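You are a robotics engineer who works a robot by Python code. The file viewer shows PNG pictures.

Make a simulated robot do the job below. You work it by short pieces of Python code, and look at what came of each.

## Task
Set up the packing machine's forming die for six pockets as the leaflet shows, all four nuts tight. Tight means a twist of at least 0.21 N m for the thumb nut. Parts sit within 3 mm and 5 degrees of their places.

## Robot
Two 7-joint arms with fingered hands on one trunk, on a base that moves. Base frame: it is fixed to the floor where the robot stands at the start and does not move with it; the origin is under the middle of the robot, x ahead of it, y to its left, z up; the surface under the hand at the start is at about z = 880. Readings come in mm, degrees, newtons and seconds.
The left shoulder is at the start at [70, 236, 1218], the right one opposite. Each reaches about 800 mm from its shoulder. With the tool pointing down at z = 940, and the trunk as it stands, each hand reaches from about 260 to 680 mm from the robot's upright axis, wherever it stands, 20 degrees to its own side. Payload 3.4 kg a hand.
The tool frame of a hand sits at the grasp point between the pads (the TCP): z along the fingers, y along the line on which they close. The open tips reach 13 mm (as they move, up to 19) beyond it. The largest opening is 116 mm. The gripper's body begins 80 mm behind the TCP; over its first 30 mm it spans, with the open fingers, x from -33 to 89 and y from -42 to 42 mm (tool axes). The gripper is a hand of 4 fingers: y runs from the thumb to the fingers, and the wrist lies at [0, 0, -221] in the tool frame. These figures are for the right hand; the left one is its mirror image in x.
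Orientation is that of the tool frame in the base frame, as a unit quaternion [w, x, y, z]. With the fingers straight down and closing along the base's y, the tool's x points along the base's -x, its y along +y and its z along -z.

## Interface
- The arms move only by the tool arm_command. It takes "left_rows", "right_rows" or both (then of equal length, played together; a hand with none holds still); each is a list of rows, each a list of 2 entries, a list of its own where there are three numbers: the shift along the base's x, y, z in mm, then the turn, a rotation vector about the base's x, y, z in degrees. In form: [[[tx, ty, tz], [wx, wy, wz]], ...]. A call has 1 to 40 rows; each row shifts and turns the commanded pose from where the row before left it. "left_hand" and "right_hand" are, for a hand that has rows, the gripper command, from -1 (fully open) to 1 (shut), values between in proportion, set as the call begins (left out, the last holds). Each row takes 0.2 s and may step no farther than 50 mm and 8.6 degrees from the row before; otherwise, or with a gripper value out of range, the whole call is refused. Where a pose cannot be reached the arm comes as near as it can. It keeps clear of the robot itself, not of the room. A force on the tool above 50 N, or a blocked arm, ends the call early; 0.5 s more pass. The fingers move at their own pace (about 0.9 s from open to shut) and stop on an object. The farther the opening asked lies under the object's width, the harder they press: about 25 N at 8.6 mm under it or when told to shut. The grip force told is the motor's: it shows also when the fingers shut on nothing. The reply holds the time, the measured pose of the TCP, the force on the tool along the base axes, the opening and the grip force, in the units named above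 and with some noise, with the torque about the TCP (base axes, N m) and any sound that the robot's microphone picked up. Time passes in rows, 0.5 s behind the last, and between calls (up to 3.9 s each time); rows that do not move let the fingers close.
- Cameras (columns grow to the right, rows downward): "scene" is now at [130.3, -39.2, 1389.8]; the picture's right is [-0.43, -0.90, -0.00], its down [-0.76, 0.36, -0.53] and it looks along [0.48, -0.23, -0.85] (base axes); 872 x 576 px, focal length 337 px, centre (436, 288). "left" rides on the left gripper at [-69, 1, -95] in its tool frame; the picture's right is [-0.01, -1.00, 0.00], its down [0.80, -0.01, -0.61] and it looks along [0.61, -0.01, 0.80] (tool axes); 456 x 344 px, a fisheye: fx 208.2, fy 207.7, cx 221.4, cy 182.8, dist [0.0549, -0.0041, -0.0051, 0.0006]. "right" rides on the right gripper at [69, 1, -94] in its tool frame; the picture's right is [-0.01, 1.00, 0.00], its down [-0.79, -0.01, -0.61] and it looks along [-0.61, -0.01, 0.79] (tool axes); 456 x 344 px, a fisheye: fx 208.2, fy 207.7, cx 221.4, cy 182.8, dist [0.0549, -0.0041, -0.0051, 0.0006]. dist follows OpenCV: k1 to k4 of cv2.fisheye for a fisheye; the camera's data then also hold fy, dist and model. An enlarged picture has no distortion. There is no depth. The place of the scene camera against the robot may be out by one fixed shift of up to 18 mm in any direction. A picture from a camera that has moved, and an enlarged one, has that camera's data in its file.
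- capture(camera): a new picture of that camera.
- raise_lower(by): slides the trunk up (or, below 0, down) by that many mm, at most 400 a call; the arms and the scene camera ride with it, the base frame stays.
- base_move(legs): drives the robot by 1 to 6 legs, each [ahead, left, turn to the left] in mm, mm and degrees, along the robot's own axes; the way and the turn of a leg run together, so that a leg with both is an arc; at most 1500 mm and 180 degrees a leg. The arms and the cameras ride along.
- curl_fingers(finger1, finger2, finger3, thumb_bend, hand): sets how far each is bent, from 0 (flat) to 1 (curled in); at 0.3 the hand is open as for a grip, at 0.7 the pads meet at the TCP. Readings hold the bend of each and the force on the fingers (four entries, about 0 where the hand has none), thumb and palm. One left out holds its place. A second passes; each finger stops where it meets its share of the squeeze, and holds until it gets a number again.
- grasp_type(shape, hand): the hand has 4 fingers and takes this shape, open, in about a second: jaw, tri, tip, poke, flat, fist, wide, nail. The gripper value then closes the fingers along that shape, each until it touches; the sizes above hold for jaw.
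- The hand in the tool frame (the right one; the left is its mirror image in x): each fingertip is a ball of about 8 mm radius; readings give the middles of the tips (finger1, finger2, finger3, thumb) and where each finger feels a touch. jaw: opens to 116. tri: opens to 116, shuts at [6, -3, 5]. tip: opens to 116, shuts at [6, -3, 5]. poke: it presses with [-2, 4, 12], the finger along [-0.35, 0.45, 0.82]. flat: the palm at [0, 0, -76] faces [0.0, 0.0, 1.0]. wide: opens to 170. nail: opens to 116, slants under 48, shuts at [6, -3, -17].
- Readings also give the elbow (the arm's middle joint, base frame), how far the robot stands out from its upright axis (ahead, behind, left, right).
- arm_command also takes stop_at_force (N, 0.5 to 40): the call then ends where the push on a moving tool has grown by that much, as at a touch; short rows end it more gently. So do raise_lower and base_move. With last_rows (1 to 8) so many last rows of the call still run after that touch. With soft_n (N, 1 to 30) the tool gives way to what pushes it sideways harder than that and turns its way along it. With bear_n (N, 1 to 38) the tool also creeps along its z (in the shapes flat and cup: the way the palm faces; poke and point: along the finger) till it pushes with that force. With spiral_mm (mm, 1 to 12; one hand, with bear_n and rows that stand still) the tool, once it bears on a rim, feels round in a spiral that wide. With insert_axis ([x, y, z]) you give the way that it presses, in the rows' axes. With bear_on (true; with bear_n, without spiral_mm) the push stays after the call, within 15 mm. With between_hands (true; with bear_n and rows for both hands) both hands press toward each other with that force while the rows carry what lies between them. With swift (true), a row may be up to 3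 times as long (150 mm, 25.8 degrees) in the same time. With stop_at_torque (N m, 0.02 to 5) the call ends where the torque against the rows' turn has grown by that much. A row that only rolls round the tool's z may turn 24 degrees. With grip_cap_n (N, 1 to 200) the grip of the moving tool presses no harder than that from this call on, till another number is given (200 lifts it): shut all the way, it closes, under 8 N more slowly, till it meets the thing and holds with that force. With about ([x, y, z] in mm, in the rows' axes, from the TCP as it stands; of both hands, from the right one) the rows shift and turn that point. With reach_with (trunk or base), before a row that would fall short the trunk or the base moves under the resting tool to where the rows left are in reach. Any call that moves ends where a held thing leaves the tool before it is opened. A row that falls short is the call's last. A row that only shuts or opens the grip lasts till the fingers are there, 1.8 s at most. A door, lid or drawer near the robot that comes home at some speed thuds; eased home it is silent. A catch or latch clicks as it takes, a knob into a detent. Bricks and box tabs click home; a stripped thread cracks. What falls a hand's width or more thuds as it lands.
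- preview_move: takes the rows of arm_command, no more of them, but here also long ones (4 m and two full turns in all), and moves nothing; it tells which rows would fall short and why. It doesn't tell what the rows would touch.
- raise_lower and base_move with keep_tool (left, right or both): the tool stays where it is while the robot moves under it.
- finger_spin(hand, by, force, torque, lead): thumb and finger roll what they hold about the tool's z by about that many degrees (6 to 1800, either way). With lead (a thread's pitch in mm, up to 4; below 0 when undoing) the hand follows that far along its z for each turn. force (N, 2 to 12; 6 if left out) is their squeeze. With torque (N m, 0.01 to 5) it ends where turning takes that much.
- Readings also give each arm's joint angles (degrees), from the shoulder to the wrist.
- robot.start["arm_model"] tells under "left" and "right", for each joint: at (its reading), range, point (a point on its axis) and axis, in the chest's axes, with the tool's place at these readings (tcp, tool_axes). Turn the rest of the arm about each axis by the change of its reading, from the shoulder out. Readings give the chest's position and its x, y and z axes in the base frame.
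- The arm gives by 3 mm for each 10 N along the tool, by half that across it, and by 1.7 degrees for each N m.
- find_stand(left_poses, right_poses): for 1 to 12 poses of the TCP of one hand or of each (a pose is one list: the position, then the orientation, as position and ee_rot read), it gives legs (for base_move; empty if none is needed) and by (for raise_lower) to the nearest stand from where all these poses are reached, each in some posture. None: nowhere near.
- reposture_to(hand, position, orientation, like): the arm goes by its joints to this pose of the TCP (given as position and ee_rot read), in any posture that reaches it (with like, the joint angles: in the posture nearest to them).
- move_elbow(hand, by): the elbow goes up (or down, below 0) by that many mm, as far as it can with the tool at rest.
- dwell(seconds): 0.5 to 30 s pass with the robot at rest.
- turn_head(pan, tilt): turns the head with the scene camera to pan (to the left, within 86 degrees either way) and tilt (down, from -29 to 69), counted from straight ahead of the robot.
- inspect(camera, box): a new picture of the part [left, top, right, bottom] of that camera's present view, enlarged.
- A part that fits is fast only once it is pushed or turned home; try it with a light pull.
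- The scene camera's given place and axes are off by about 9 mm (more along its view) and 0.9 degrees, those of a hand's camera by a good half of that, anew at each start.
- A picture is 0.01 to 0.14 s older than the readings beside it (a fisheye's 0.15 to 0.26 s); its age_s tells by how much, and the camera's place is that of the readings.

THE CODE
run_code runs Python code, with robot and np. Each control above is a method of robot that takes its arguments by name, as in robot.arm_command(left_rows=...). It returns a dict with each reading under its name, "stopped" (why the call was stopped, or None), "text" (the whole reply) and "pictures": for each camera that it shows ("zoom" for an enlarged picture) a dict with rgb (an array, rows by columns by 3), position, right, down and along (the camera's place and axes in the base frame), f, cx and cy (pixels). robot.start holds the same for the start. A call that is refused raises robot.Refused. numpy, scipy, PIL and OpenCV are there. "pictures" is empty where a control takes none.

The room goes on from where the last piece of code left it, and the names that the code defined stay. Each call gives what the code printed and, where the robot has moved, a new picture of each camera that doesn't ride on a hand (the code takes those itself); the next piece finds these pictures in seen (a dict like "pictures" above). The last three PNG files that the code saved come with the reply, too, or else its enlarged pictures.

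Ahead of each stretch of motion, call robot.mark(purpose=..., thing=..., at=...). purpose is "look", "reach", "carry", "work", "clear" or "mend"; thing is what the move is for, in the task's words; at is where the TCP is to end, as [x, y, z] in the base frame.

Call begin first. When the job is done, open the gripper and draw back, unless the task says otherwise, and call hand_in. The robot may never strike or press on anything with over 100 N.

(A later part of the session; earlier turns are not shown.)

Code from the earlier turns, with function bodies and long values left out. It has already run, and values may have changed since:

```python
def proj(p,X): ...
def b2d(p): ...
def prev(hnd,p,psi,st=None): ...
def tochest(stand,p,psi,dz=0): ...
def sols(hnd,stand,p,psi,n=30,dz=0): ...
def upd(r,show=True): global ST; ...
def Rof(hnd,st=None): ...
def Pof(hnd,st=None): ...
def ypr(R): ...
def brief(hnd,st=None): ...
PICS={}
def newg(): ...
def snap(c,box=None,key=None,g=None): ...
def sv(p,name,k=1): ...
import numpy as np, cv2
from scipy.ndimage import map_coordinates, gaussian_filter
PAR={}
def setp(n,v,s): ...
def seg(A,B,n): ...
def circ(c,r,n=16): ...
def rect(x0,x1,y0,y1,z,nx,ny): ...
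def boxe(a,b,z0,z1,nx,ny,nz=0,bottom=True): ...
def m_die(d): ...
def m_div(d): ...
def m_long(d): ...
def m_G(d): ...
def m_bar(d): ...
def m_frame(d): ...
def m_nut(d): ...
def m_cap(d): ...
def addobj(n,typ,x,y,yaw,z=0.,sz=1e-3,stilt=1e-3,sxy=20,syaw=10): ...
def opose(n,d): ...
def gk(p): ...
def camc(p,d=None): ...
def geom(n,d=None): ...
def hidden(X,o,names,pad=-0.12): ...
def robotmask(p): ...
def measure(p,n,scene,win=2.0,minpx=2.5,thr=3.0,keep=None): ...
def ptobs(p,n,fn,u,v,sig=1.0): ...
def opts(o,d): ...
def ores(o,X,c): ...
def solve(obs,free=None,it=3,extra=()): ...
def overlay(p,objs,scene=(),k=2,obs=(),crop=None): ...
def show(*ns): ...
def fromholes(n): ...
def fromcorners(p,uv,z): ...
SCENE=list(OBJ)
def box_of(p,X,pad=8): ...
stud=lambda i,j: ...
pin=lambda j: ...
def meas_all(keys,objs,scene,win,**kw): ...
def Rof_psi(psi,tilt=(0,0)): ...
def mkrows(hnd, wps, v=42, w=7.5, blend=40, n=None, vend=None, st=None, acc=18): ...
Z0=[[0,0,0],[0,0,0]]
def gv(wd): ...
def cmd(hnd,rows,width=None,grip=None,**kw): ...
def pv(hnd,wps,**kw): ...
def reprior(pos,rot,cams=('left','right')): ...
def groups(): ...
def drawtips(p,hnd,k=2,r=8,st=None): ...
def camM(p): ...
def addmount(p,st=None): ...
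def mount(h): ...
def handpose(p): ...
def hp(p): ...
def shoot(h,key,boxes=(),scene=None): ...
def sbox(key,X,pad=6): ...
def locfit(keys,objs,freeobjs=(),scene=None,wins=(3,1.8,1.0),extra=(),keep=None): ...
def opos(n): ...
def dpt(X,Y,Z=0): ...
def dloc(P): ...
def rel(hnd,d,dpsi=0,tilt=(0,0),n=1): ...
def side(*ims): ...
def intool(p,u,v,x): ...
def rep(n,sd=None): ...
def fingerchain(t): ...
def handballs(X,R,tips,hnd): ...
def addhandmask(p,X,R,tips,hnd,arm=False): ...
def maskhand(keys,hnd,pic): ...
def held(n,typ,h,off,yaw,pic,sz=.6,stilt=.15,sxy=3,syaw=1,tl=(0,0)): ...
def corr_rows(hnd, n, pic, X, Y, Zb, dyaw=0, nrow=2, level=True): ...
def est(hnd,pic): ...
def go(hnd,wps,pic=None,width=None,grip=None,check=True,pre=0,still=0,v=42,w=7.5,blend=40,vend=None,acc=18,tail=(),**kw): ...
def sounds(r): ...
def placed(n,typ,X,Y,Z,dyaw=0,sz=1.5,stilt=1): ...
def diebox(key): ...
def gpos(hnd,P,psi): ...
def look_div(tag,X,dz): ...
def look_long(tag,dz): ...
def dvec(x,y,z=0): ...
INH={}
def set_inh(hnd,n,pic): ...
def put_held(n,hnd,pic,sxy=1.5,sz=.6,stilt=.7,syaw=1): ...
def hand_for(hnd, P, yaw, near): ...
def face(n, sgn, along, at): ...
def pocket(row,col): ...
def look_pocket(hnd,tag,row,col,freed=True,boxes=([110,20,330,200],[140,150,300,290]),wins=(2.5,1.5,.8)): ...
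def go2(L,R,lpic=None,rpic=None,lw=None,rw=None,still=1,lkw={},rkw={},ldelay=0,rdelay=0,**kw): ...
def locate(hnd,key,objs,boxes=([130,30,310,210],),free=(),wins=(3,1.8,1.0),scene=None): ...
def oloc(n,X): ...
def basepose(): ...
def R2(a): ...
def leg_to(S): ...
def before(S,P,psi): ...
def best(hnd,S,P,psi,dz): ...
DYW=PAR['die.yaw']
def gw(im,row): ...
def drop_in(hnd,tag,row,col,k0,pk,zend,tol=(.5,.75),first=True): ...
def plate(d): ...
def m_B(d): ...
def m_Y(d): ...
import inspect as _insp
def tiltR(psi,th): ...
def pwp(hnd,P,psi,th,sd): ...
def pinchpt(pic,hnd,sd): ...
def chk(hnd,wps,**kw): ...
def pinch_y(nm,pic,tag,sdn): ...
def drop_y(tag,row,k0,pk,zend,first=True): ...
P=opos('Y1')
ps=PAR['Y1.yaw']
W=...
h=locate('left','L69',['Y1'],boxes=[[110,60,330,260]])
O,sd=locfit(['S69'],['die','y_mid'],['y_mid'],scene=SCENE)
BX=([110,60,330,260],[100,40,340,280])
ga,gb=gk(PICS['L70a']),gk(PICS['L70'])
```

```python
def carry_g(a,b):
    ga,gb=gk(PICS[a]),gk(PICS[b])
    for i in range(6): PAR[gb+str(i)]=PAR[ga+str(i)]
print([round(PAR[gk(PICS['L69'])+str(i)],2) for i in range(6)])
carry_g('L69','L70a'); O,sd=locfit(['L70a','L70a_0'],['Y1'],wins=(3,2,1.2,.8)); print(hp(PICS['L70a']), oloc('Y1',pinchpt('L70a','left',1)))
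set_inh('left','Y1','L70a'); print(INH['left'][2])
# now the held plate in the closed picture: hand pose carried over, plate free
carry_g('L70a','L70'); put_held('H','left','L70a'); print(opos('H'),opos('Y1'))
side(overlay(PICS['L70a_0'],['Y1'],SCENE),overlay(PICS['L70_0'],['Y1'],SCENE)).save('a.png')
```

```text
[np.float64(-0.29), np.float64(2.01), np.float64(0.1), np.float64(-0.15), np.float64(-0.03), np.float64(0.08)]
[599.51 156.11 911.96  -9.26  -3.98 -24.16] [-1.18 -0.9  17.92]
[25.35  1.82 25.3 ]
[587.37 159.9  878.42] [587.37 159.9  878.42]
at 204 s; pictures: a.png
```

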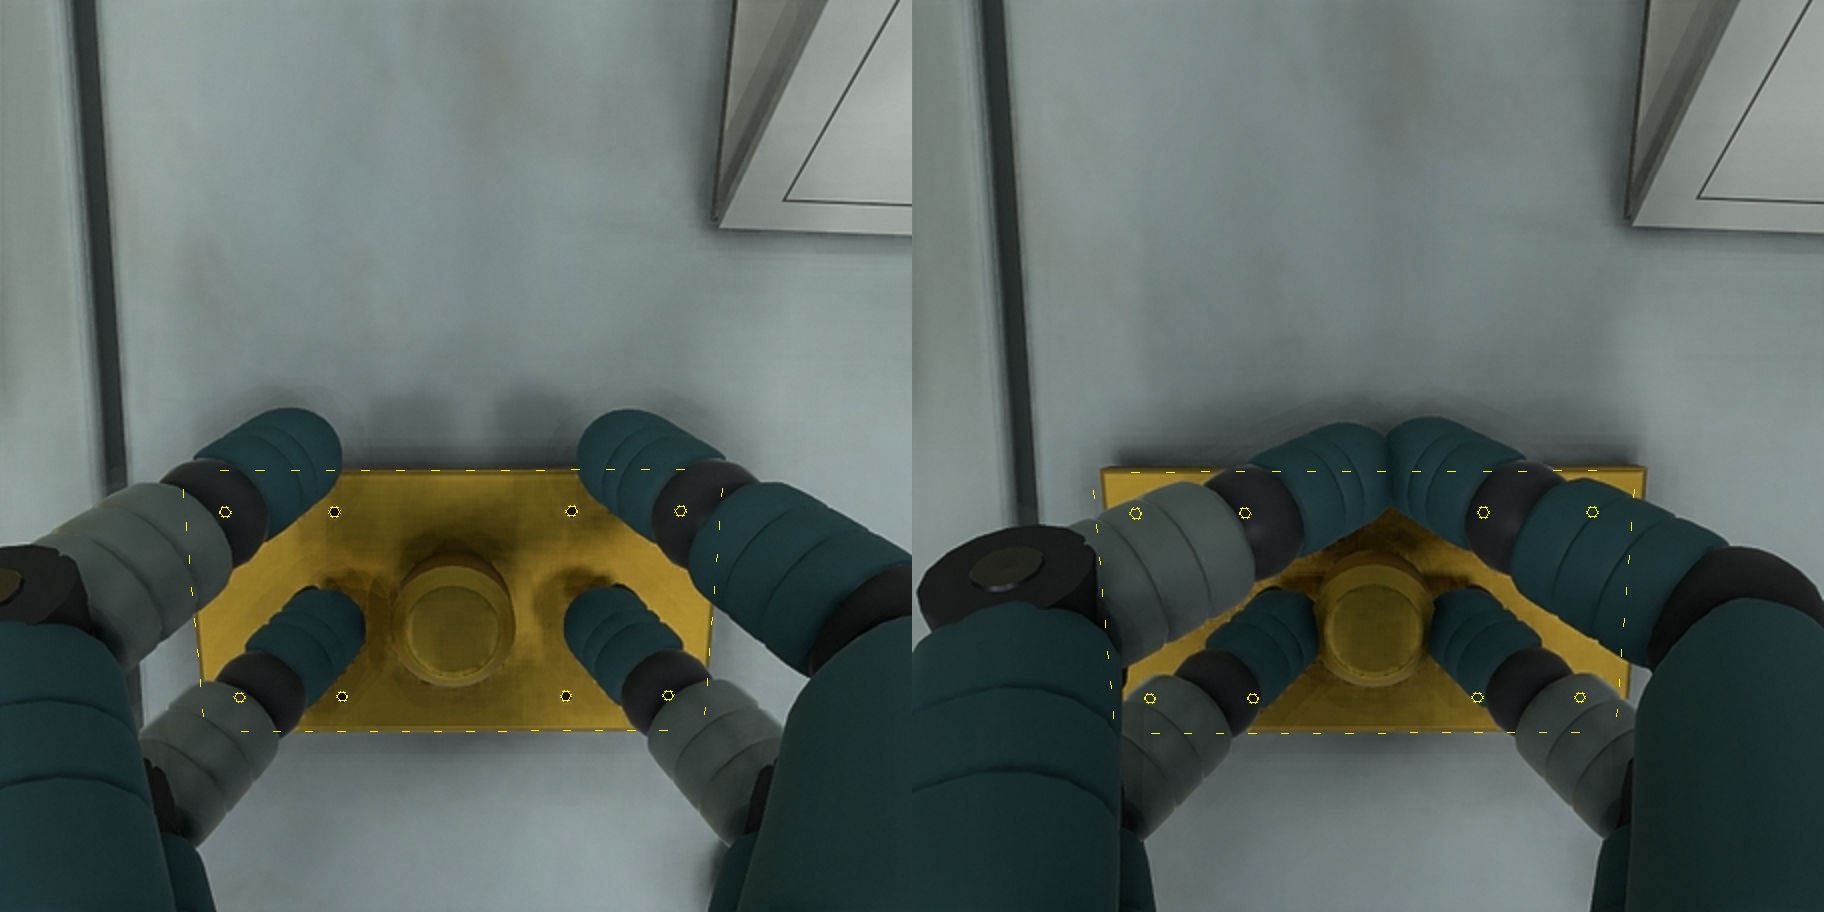

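```python
print({k:round(PAR[k],2) for k in PAR if k.startswith('I.') or k.startswith('Y.')})
def yel_fit(key,n='H',win=12,it=2,dof=3):
    p=PICS[key]; rgb=p['rgb'].astype(float); Yl=gaussian_filter(((rgb[...,0]+rgb[...,1])/2-rgb[...,2])/(rgb.sum(2)/3+25),.6); c=camc(p)
    a,b,h=PAR['I.a'],PAR['I.b'],PAR['I.h']; 
    if a>b: a,b=b,a
    for k in range(it):
        R,t=opose(n,PAR.get); 
        if (R[:,0]@dvec(1,0))<0: R=R@np.diag([-1,-1,1])
        S=[((a,s*y),(1,0)) for s in(-1,1) for y in (44,46,48,50,52)]+[((x,s*b),(0,s)) for s in(-1,1) for x in (a-2,a-3.5,a-5,-15,-17,-19)]+[((-a,y),(-1,0)) for y in range(-22,23,5)]
        A=[];B=[]
        for (x,y),nr in S:
            ds=np.arange(-3,3.01,.05) if k==0 else np.arange(-1.2,1.21,.05)
            P=np.array([t+R@np.array([x+nr[0]*d,y+nr[1]*d,h]) for d in ds]); uv=np.array(proj(c,P)).reshape(-1,2) if np.shape(proj(c,P))[-1]==2 else np.array(proj(c,P)).T
            v=map_coordinates(Yl,[uv[:,1],uv[:,0]],order=1); g=-np.gradient(v); i=np.argmax(g)
            if v[:max(i-8,1)].mean()<.3 or v[min(i+8,len(v)-1):].mean()>.25: continue
            A.append([nr[0],nr[1],np.radians(1)*(x*nr[1]-y*nr[0])]); B.append(ds[i])
        A=np.array(A);B=np.array(B); s=np.linalg.lstsq(A,B,rcond=None)[0]; print(len(B),s.round(2),(B-A@s).round(1))
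        d=R@np.array([s[0],s[1],0]); PAR[n+'.x']+=d[0]; PAR[n+'.y']+=d[1]; PAR[n+'.z']+=d[2]; PAR[n+'.yaw']+=s[2]
put_held('H','left','L70'); yel_fit('L70_0'); set_inh('left','H','L70'); print(INH['left'][2])
overlay(PICS['L70_0'],['H'],[]).save('a.png')
```

```text
{'I.a': np.float64(28.27), 'I.b': np.float64(54.25), 'I.h': np.float64(6.21), 'Y.r': 12.0, 'Y.rh': 17.0, 'I.hx': np.float64(20.0), 'I.h1': np.float64(45.99), 'I.h2': np.float64(23.99), 'I.hz': np.float64(6.59), 'I.r': np.float64(0.93)}
29 [ 0.47 -1.72  0.03] [ 0.6  0.6 -0.2 -0.2  0.3  0.2  0.5  0.2  0.5  0.2  0.4 -0.2  0.1  0.5  0.5  0.4  0.5 -1.3  0.   0.6  0.4  0.3  0.3  0.3  0.3  0.3  0.2  0.2  0.2]
31 [ 0.05 -0.15  0.12] [ 0.4  0.4 -0.4  0.4  0.4  0.5  0.2  0.3  0.3  0.5  0.3  0.4  0.1 -0.2  0.3  0.4  0.5  0.7  0.5 -0.8 -0.5  0.8  0.4  0.4  0.4  0.4  0.4  0.3  0.3  0.2  0.2]
[24.88 -0.05 25.52]
at 204 s; pictures: a.png
```

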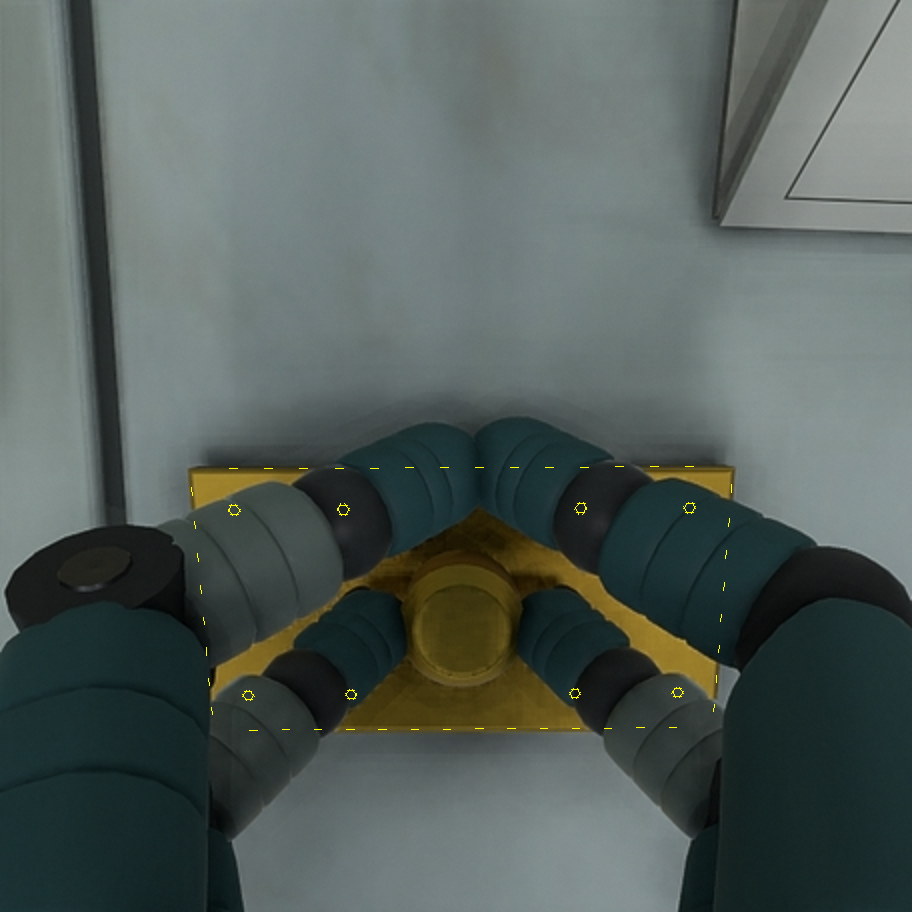

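```python
pk=pocket(1,-1)
W=[hand_for('left',opos('H')+[0,0,60],PAR['H.yaw'],DYW),hand_for('left',dpt(100,270,102),DYW,DYW),hand_for('left',dpt(pk[0],30,102),DYW,DYW),hand_for('left',dpt(pk[0],pk[1],88),DYW,DYW),hand_for('left',dpt(pk[0],pk[1],64),DYW,DYW)]
SCENE.remove('Y1')
robot.mark(purpose='carry',thing='yellow insert',at=[float(v) for v in hand_for('left',dpt(pk[0],pk[1],35),DYW,DYW)[:3]])
go('left',[tuple(w) for w in W],pic='L70',still=2,blend=25,acc=14)
def look_back(tag):
    k='L'+tag; ks=shoot('left',k,[BX[0],[60,20,400,300]]); put_held('H','left',k); maskhand(ks,'left',k)
    O,sd=locfit(ks,['die','d1','d2','d3','b_back','b_mid'],scene=SCENE+['H'],wins=(5,3.5,2,1.2,.8))
    put_held('H','left',k); yel_fit(k+'_0'); set_inh('left','H',k); pk=pocket(1,-1); rep('H'); print('pocket',np.round(pk,2),'off',dloc(opos('H'))[:2]-pk[:2],'in hand',INH['left'][2])
    side(overlay(PICS[k+'_0'],['H','die','d1','d2','d3'],SCENE+['H'],obs=O),overlay(PICS[k+'_1'],['H','die','d1','d2','d3','b_back','b_mid'],SCENE+['H'],obs=O)).save('a.png'); return k,pk
k0,pk=look_back('71')
```

```text
left t=209.0 stop=None p=[ 439.2 -295.3  976.4] psi=-11.4 tilt=[ -4.63 -24.26] F=[0.5, -0.3, -1.2] T=[0.02, -0.03, -0.03] w=17.5 g=13.7
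   q=[92.6, 7.8, -107.2, 97.5, -115.5, 72.5, 2.4] elbow=[348.2, 14.8, 1267.5] ff=[0.0, 11.0, 11.0, 0.0, 0.1, 0.0]
31 [0.68 0.24 0.03] [ 0.5  0.5  0.5  0.5  0.2  0.4  0.6  0.6  0.4  0.7  0.1 -0.  -0.3  0.3  0.5 -0.1  0.3  0.2  0.3 -1.  -0.   0.6  0.6  0.9  0.6  0.6  0.5  0.5  0.5  0.4  0.4]
31 [ 0.04 -0.05 -0.02] [ 0.5  0.5  0.5  0.5  0.5  0.3  0.6  0.6  0.7  0.6 -0.3  0.1  0.2 -0.   0.1 -0.2  0.3  0.5  0.4 -1.2 -0.7  0.6  0.7  1.   0.6  0.6  0.6  0.5  0.5  0.5  0.4]
H in die [ 69.06 -59.29  64.95] dyaw 0.14 rx 0.29 ry -0.28 sd 
pocket [ 66.12 -59.2   57.99 109.85] off [ 2.94 -0.09] in hand [24.23  0.15 25.81]
at 210 s; pictures: scene, a.png
```

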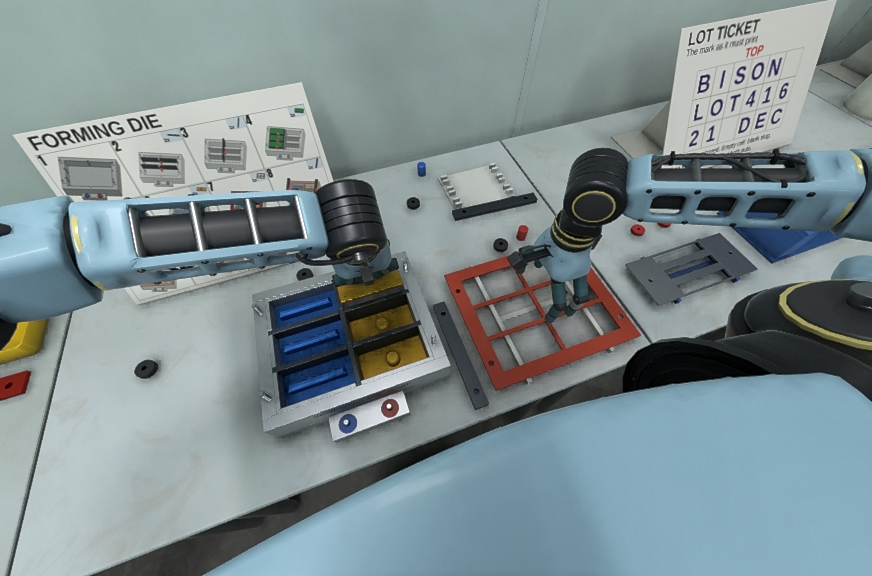

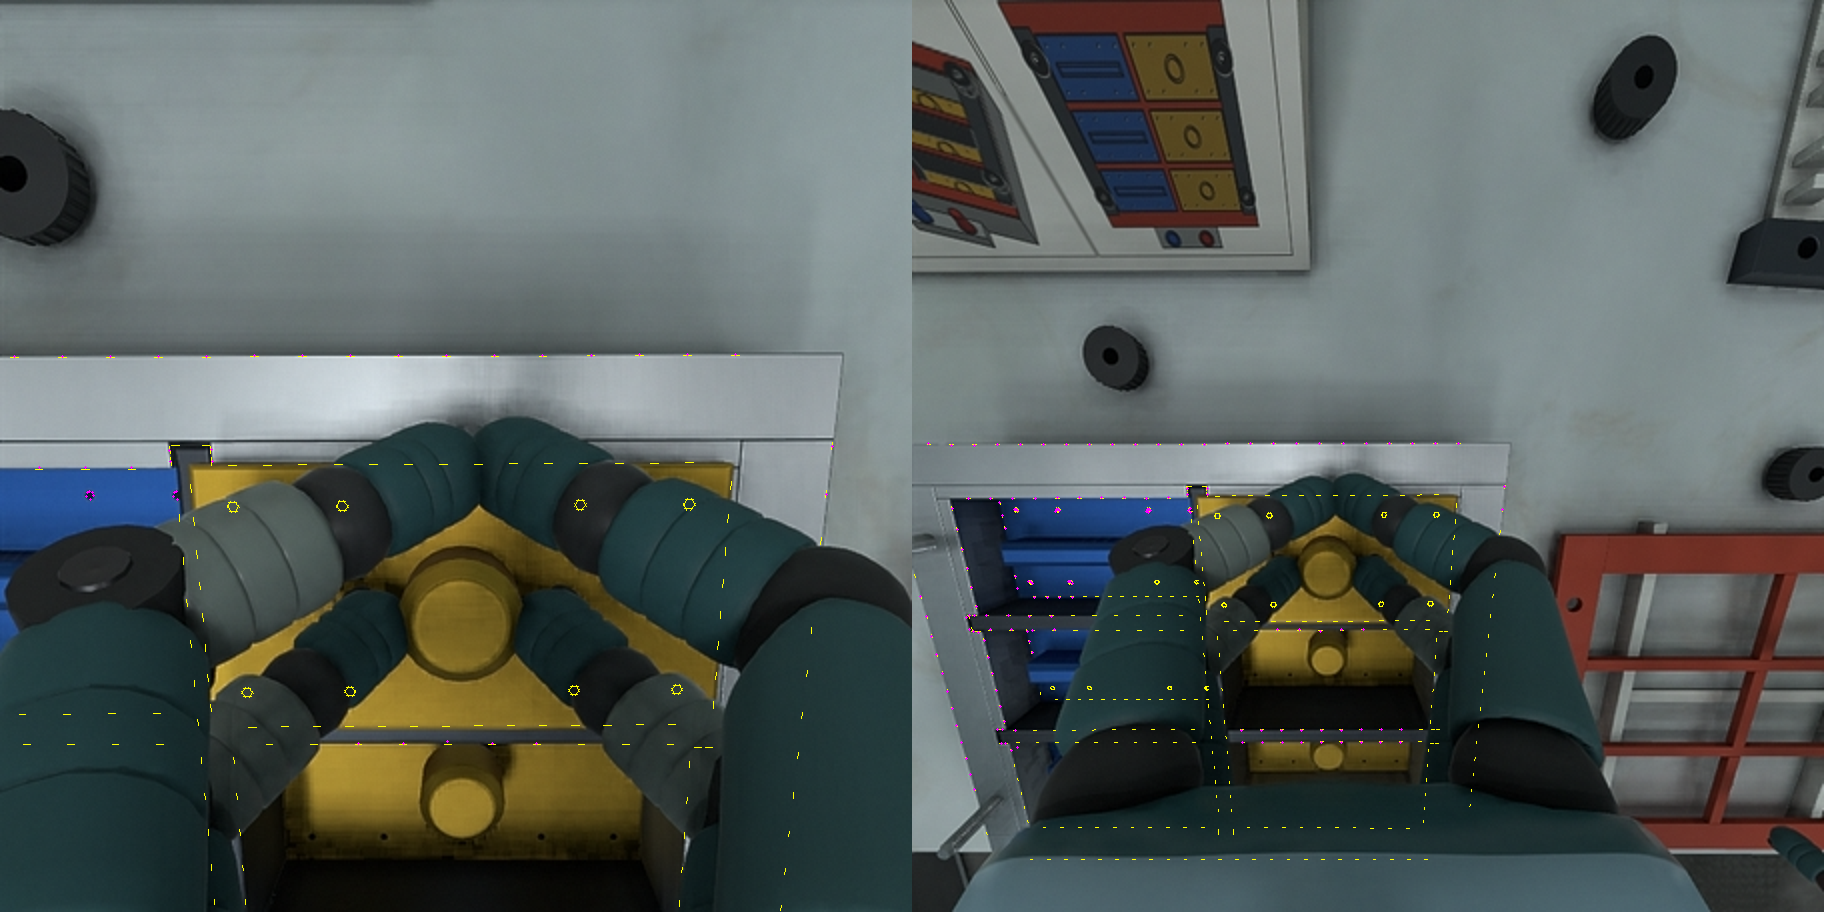

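```python
cmd('left',corr_rows('left','H',k0,pk[0],pk[1],PAR['die.H']+2.2,level=False)+[Z0]*2)
k0,pk=look_back('72')
e=dloc(opos('H')); o=e[:2]-pk[:2]; dy=(PAR['H.yaw']-DYW+90)%180-90
if abs(o[0])+abs(dy)*.9>1.4 or abs(o[1])>1.8: print('NOT centred',o,dy)
else:
    D=e[2]-35; st=[1.0,2.5,3.5]; rest=D-sum(st); n=max(1,int(np.ceil(rest/4.5))); st+=[rest/n]*n
    r=cmd('left',rel('left',dvec(-o[0],-o[1],0),-dy)+[[[0,0,-s],[0,0,0]] for s in st],stop_at_force=4)
    h=locate('left','L72b',['die','d1','d2','d3','b_back'],boxes=[BX[0],[60,20,400,300]],scene=SCENE,wins=(5,3.5,2,1.2,.8)); put_held('H','left','L72b'); print('held at',dloc(opos('H'))); sv(PICS['L72b_0'],'c.png',2)
```

```text
corr [-2.87  0.64 -5.51] [ 0.    0.   -0.14]
left t=212.8 stop=None p=[ 436.5 -294.5  971. ] psi=-11.4 tilt=[ -4.63 -24.26] F=[-0.2, -0.1, -1.5] T=[0.04, -0.02, 0.02] w=17.5 g=13.7
   q=[92.2, 7.9, -107.7, 98.0, -116.3, 72.2, 3.2] elbow=[347.3, 15.0, 1262.6] ff=[0.0, 10.9, 11.0, 0.1, 0.0, 0.0]
31 [-0.33  0.03 -0.09] [ 0.5  0.5  0.3  0.2  0.5  0.8  0.6  0.9  0.6  0.5 -0.6 -0.3 -0.1 -0.3 -0.1  0.3  0.4  0.5  0.4 -1.  -1.2 -0.2  1.   0.6  0.6  0.6  0.6  0.5  0.5  0.5  0.4]
31 [ 0.    0.16 -0.1 ] [ 0.6  0.6  0.3  0.3  0.5  0.8  0.5  0.8  0.5  0.4 -0.5 -0.1  0.  -0.1  0.1 -0.2  0.3  0.1  0.3 -1.2 -0.6  0.4  1.   0.6  0.6  0.6  0.5  0.5  0.5  0.5  0.5]
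H in die [ 65.76 -58.61  59.67] dyaw -0.06 rx 0.34 ry -0.29 sd 
pocket [ 66.12 -59.2   57.99 109.85] off [-0.36  0.59] in hand [24.53  0.33 25.68]
left t=217.7 stop=None p=[ 436.  -296.   946.6] psi=-11.4 tilt=[ -4.63 -24.26] F=[-0.4, 0.0, -1.0] T=[0.0, 0.01, -0.01] w=17.2 g=13.8
   q=[89.6, 6.8, -109.8, 96.2, -118.9, 70.3, 4.2] elbow=[345.2, 12.5, 1252.9] ff=[0.0, 11.1, 11.1, 0.0, 0.0, 0.0]
held at [ 65.46 -59.16  34.42]
at 219 s; pictures: scene, a.png, c.png
```

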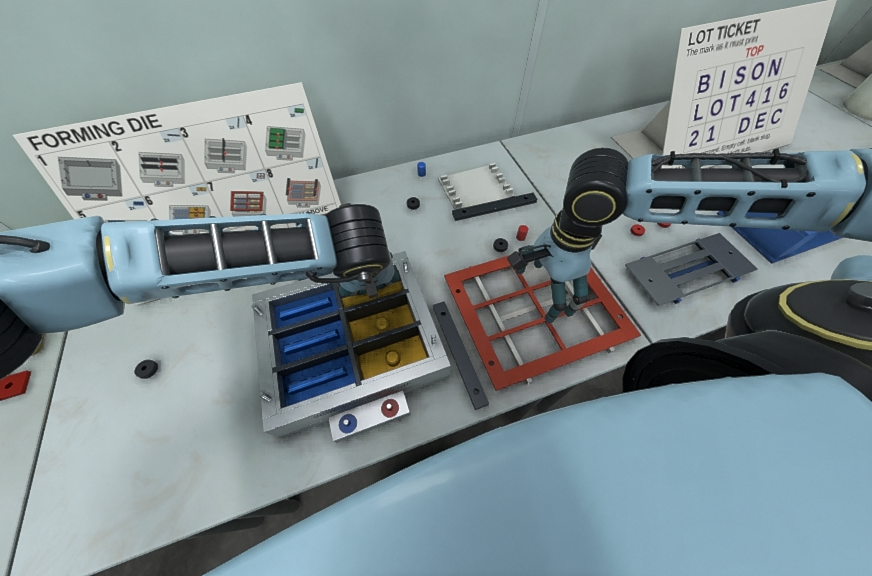

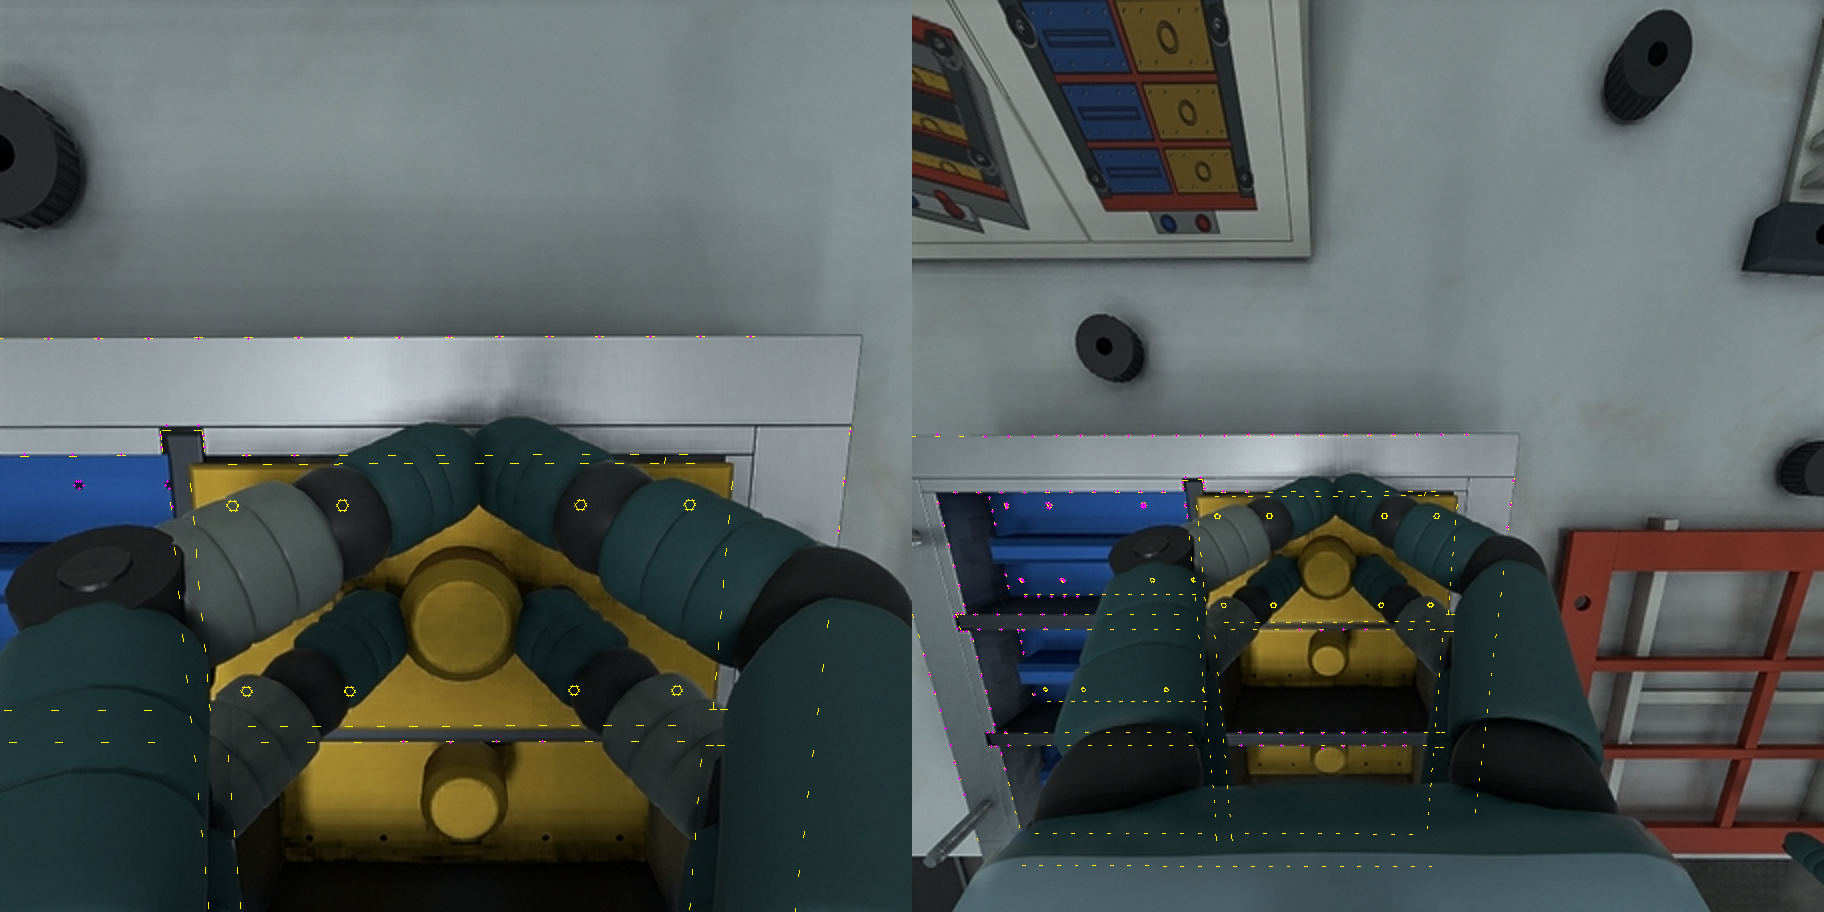

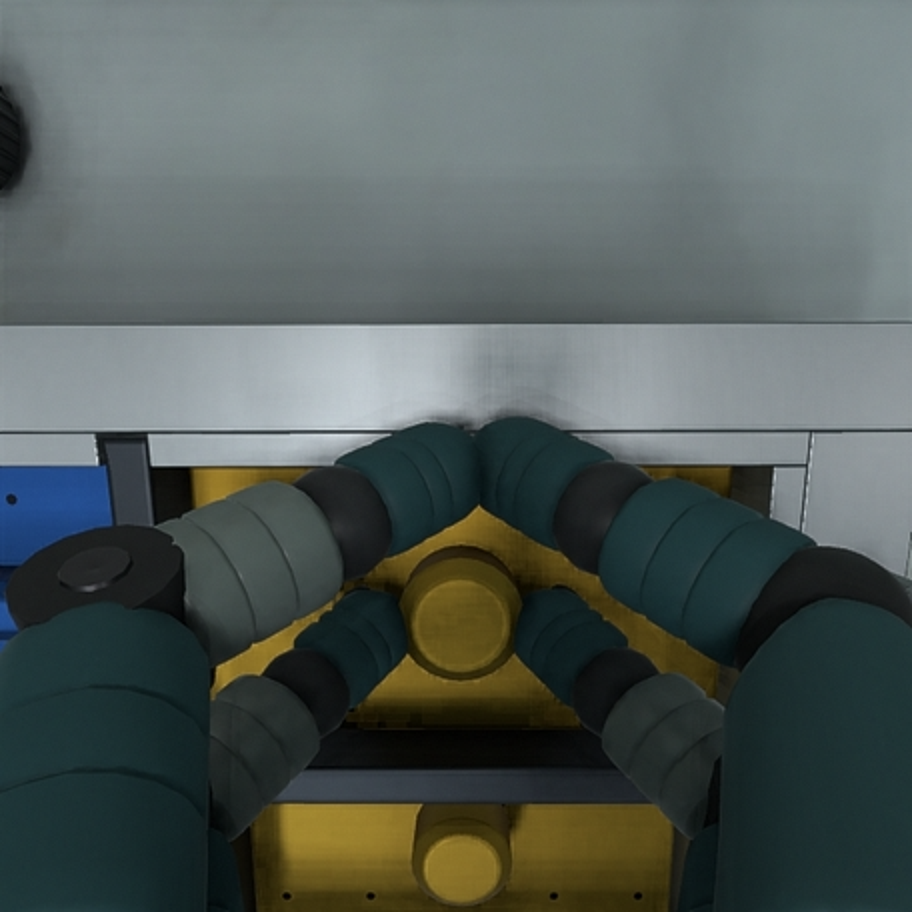

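```python
robot.mark(purpose='clear',thing='yellow insert',at=[float(v) for v in dpt(-20,250,130)])
r=cmd('left',[Z0]*3,width=38)
h=locate('left','L73',['die','d1','d2','d3','b_back'],boxes=[BX[0],[60,20,400,300]],scene=SCENE,wins=(5,3.5,2,1.2,.8))
placed('y_back','Y',66,-59,14.3)
O,sd=locfit(['L73','L73_0','L73_1'],['die','d1','d2','d3','y_back'],['y_back'],scene=SCENE); rep('y_back',sd)
overlay(PICS['L73_0'],['y_back'],SCENE).save('b.png')
ks=shoot('right','R73',[[60,20,400,300],[130,60,310,240]]); maskhand(ks,'right','R73')
side(overlay(PICS['R73_0'],['F','die','barA','nutR'],SCENE),overlay(PICS['R73_1'],['F'],SCENE)).save('a.png')
print({k:round(float(PAR[k]),2) for k in PAR if k.startswith('fr.') or k.startswith('F.') or k.startswith('bar') or k.startswith('die.') or k.startswith('nut.') or k.startswith('cap.')})
for n in ('F','barA','barB'): rep(n)
```

```text
left t=220.1 stop=None p=[ 435.8 -294.8  946.7] psi=-11.4 tilt=[ -4.63 -24.26] F=[1.0, -0.2, 1.0] T=[-0.01, 0.01, -0.02] w=38.2 g=0.0
   q=[89.6, 6.8, -109.7, 96.2, -118.9, 70.4, 4.2] elbow=[345.2, 12.5, 1252.9] ff=[0.0, 0.0, 0.1, 0.0, 0.1, 0.0]
y_back in die [ 66.26 -59.05  13.15] dyaw 0.12 rx -1.56 ry -0.21 sd [np.float64(0.15), np.float64(0.11), np.float64(0.37), np.float64(0.16), np.float64(0.46), np.float64(0.6)]
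{'die.a': 118.92, 'die.b': 139.9, 'die.H': 57.24, 'die.ia': 95.12, 'die.ib': 114.13, 'die.dep': 44.53, 'die.sx': 32.99, 'die.sw': 8.91, 'die.ux': 74.97, 'die.uy': 128.0, 'die.uh': 26.55, 'die.px': -139.0, 'die.py': 32.98, 'die.bh': 22.29, 'die.dr': 13.99, 'bar.a': 99.85, 'bar.b': 11.84, 'bar.h': 10.64, 'bar.r': 4.68, 'fr.a': 118.84, 'fr.b': 139.9, 'fr.h': 3.78, 'fr.ia': 95.11, 'fr.ib': 114.09, 'fr.w': 7.81, 'fr.r': 4.66, 'nut.r': 14.86, 'nut.h': 12.38, 'nut.q': 4.02, 'cap.r': 10.41, 'cap.h': 28.5, 'die.x': 371.8, 'die.y': -222.5, 'die.z': 0.0, 'die.yaw': -11.34, 'die.rx': 0.0, 'die.ry': 0.0, 'barA.x': 256.63, 'barA.y': -372.78, 'barA.z': 0.0, 'barA.yaw': -11.11, 'barA.rx': 0.0, 'barA.ry': 0.0, 'barB.x': 505.63, 'barB.y': -635.52, 'barB.z': 0.0, 'barB.yaw': 75.36, 'barB.rx': 0.0, 'barB.ry': 0.0, 'F.x': 255.86, 'F.y': -545.87, 'F.z': 11.78, 'F.yaw': -11.35, 'F.rx': 0.0, 'F.ry': 0.0, 'die.ph': 13.37}
F in die [ -50.08 -339.86   11.78] dyaw -0.00 rx 0.00 ry 0.00 sd 
barA in die [ -83.36 -170.      0.  ] dyaw 0.24 rx 0.00 ry 0.00 sd 
barB in die [ 212.45 -378.63    0.  ] dyaw 86.70 rx 0.00 ry 0.00 sd
at 220 s; pictures: scene, b.png, a.png
```

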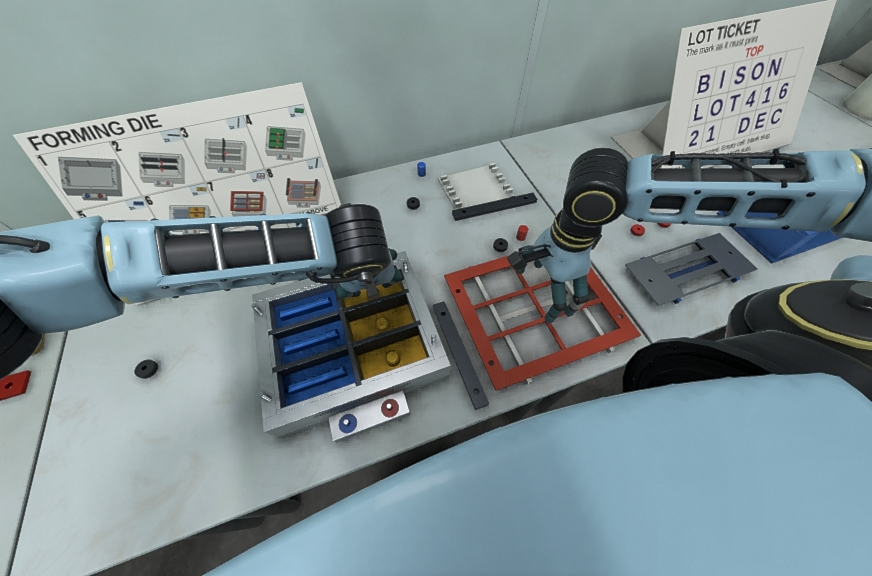

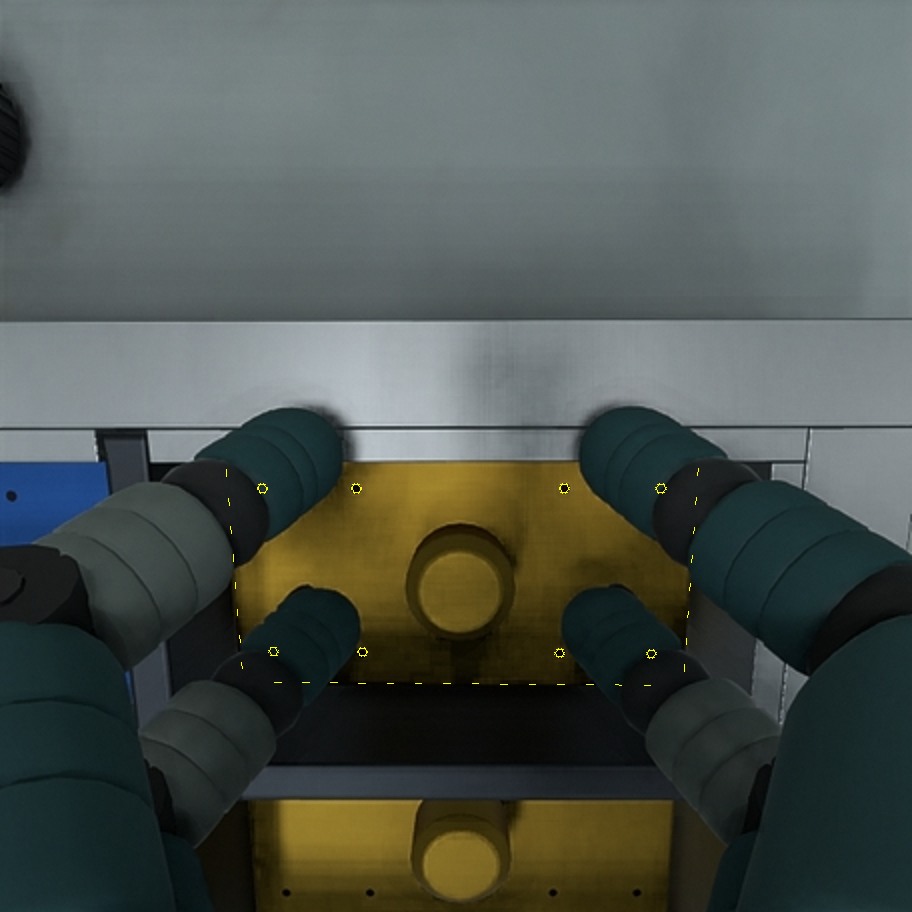

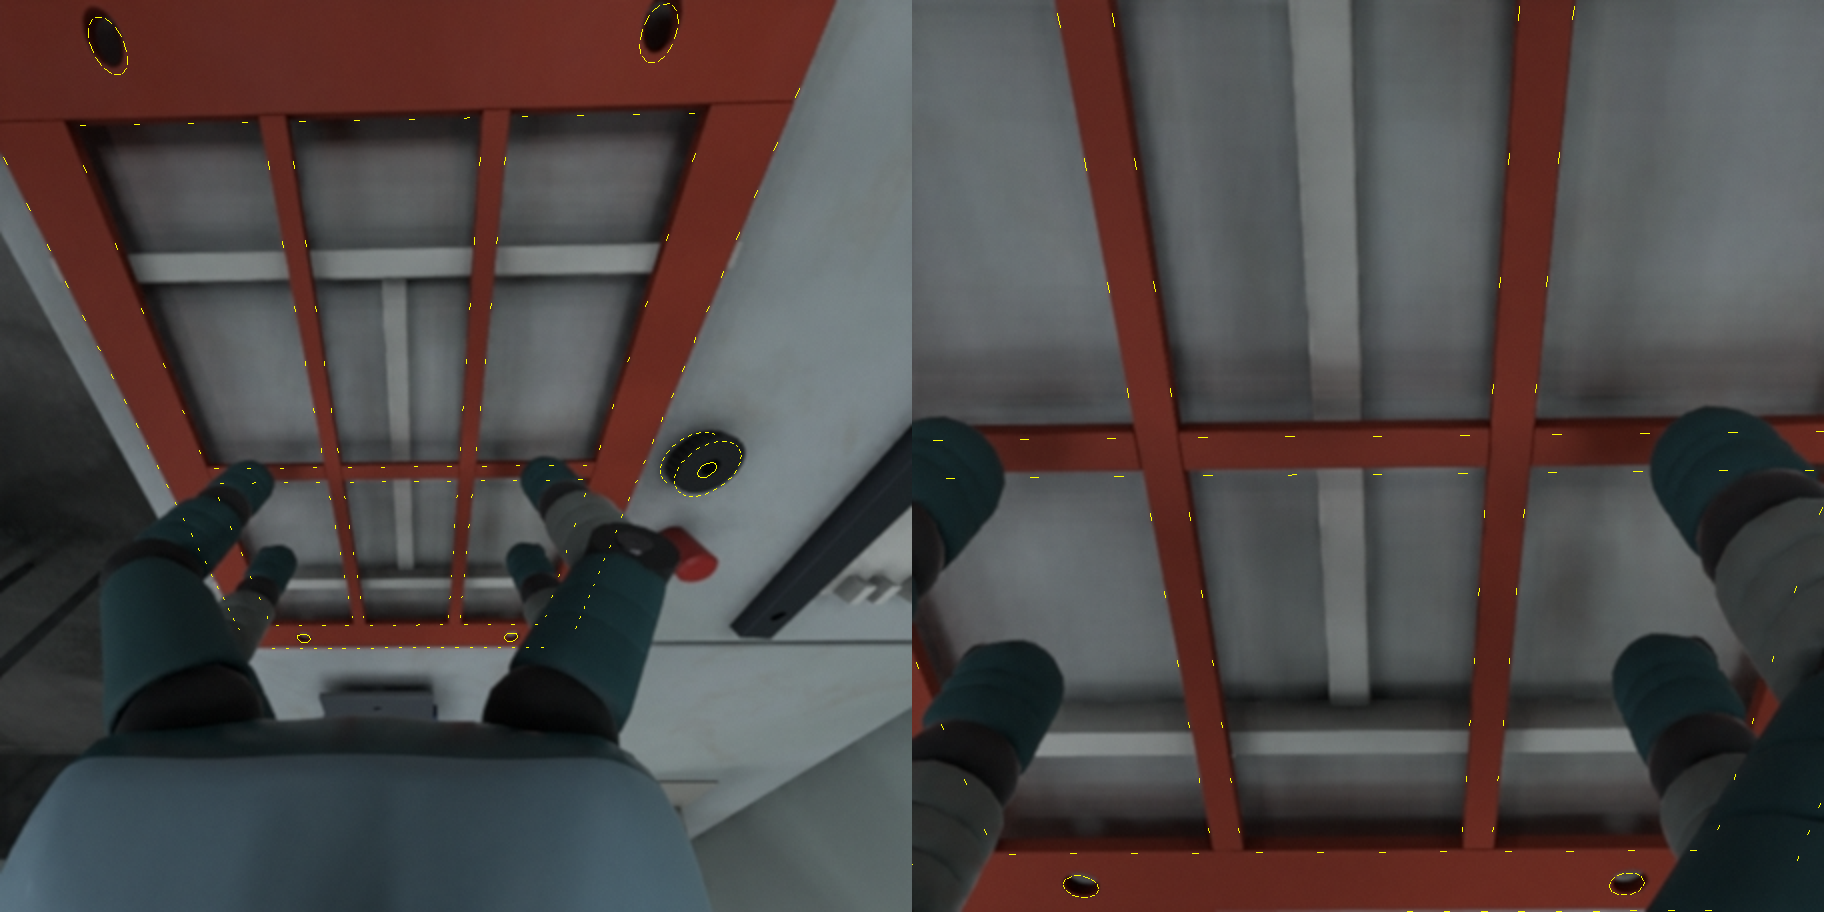

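```python
O,sd=locfit(ks,['F','nutR'],wins=(4,2.5,1.5,.8),scene=SCENE); hR=hp(PICS['R73']); print(hR, oloc('F',hR[:3]))
PF=opos('F'); psF=PAR['F.yaw']-90
TR=gpos('right',[PF[0],PF[1],PAR['table']+27],psF); print(TR,psF)
robot.mark(purpose='reach',thing='red frame',at=[float(v) for v in TR-[0,0,5]])
L=[pwp('left',dpt(64,-59,108),DYW,-25,1),(*dpt(30,90,135),DYW+35,0,0),(*dpt(-20,255,135),DYW+90,0,0)]
go2(L,[(*TR,psF,0,0)],lpic='L73',rpic='R73',still=2,lkw=dict(blend=30),rkw=dict(v=12),rdelay=8)
h=locate('right','R74',['F'],boxes=[[60,20,400,300],[130,60,310,240]],wins=(4,2.5,1.5,.8)); print(h, oloc('F',h[:3]))
diebox('S74'); O,sd=locfit(['S74'],['die','y_back','y_mid','y_front'],['y_back','y_mid','y_front'],scene=SCENE)
for n in ('y_back','y_mid','y_front'): rep(n,sd)
side(overlay(PICS['R74_0'],['F'],SCENE),overlay(PICS['R74_1'],['F'],SCENE)).save('a.png'); overlay(PICS['S74'],['y_back','y_mid','y_front'],SCENE,k=1).save('b.png')
sv(snap('left'),'c.png',2)
```

```text
[ 255.75 -546.07  947.55 -101.46    0.36    0.03] [-0.06 -0.22 57.35]
[ 254.09 -545.51  905.42] -101.3479021268879
left t=224.7 stop=None p=[ 404.7   32.7 1013. ] psi=78.8 tilt=[-0.05 -0.48] F=[-0.6, 0.3, -0.8] T=[0.0, 0.0, 0.02] w=38.2 g=0.2
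   q=[93.2, 71.6, -100.2, 122.6, -93.5, 83.1, 46.7] elbow=[217.1, 272.3, 1271.9] ff=[0.0, 0.0, 0.1, 0.0, 0.0, 0.1]
right t=224.7 stop=None p=[ 254.7 -543.8  906.4] psi=-101.4 tilt=[-0.16  0.02] F=[-1.2, -0.6, 0.1] T=[-0.01, 0.02, -0.03] w=88.9 g=0.2
   q=[51.0, 86.8, -80.9, 130.3, 68.0, -69.2, 52.1] elbow=[23.8, -704.6, 1246.6] ff=[0.0, 0.0, 0.1, 0.0, 0.0, 0.1]
[ 254.09 -543.84  906.98 -101.45   -0.14    0.14] [-2.13  1.64 16.77]
y_back in die [ 66.89 -59.1   13.06] dyaw -0.01 rx 0.11 ry 0.58 sd [np.float64(0.56), np.float64(0.18), np.float64(0.86), np.float64(0.45), np.float64(0.7), np.float64(0.91)]
y_mid in die [  0.69 -59.03  12.77] dyaw -0.00 rx -0.00 ry 0.22 sd [np.float64(0.46), np.float64(0.15), np.float64(0.85), np.float64(0.37), np.float64(0.71), np.float64(0.91)]
y_front in die [-65.53 -59.3   12.97] dyaw 0.44 rx -0.02 ry 0.39 sd [np.float64(0.37), np.float64(0.13), np.float64(0.85), np.float64(0.33), np.float64(0.78), np.float64(0.93)]
at 225 s; pictures: scene, a.png, b.png, c.png
```

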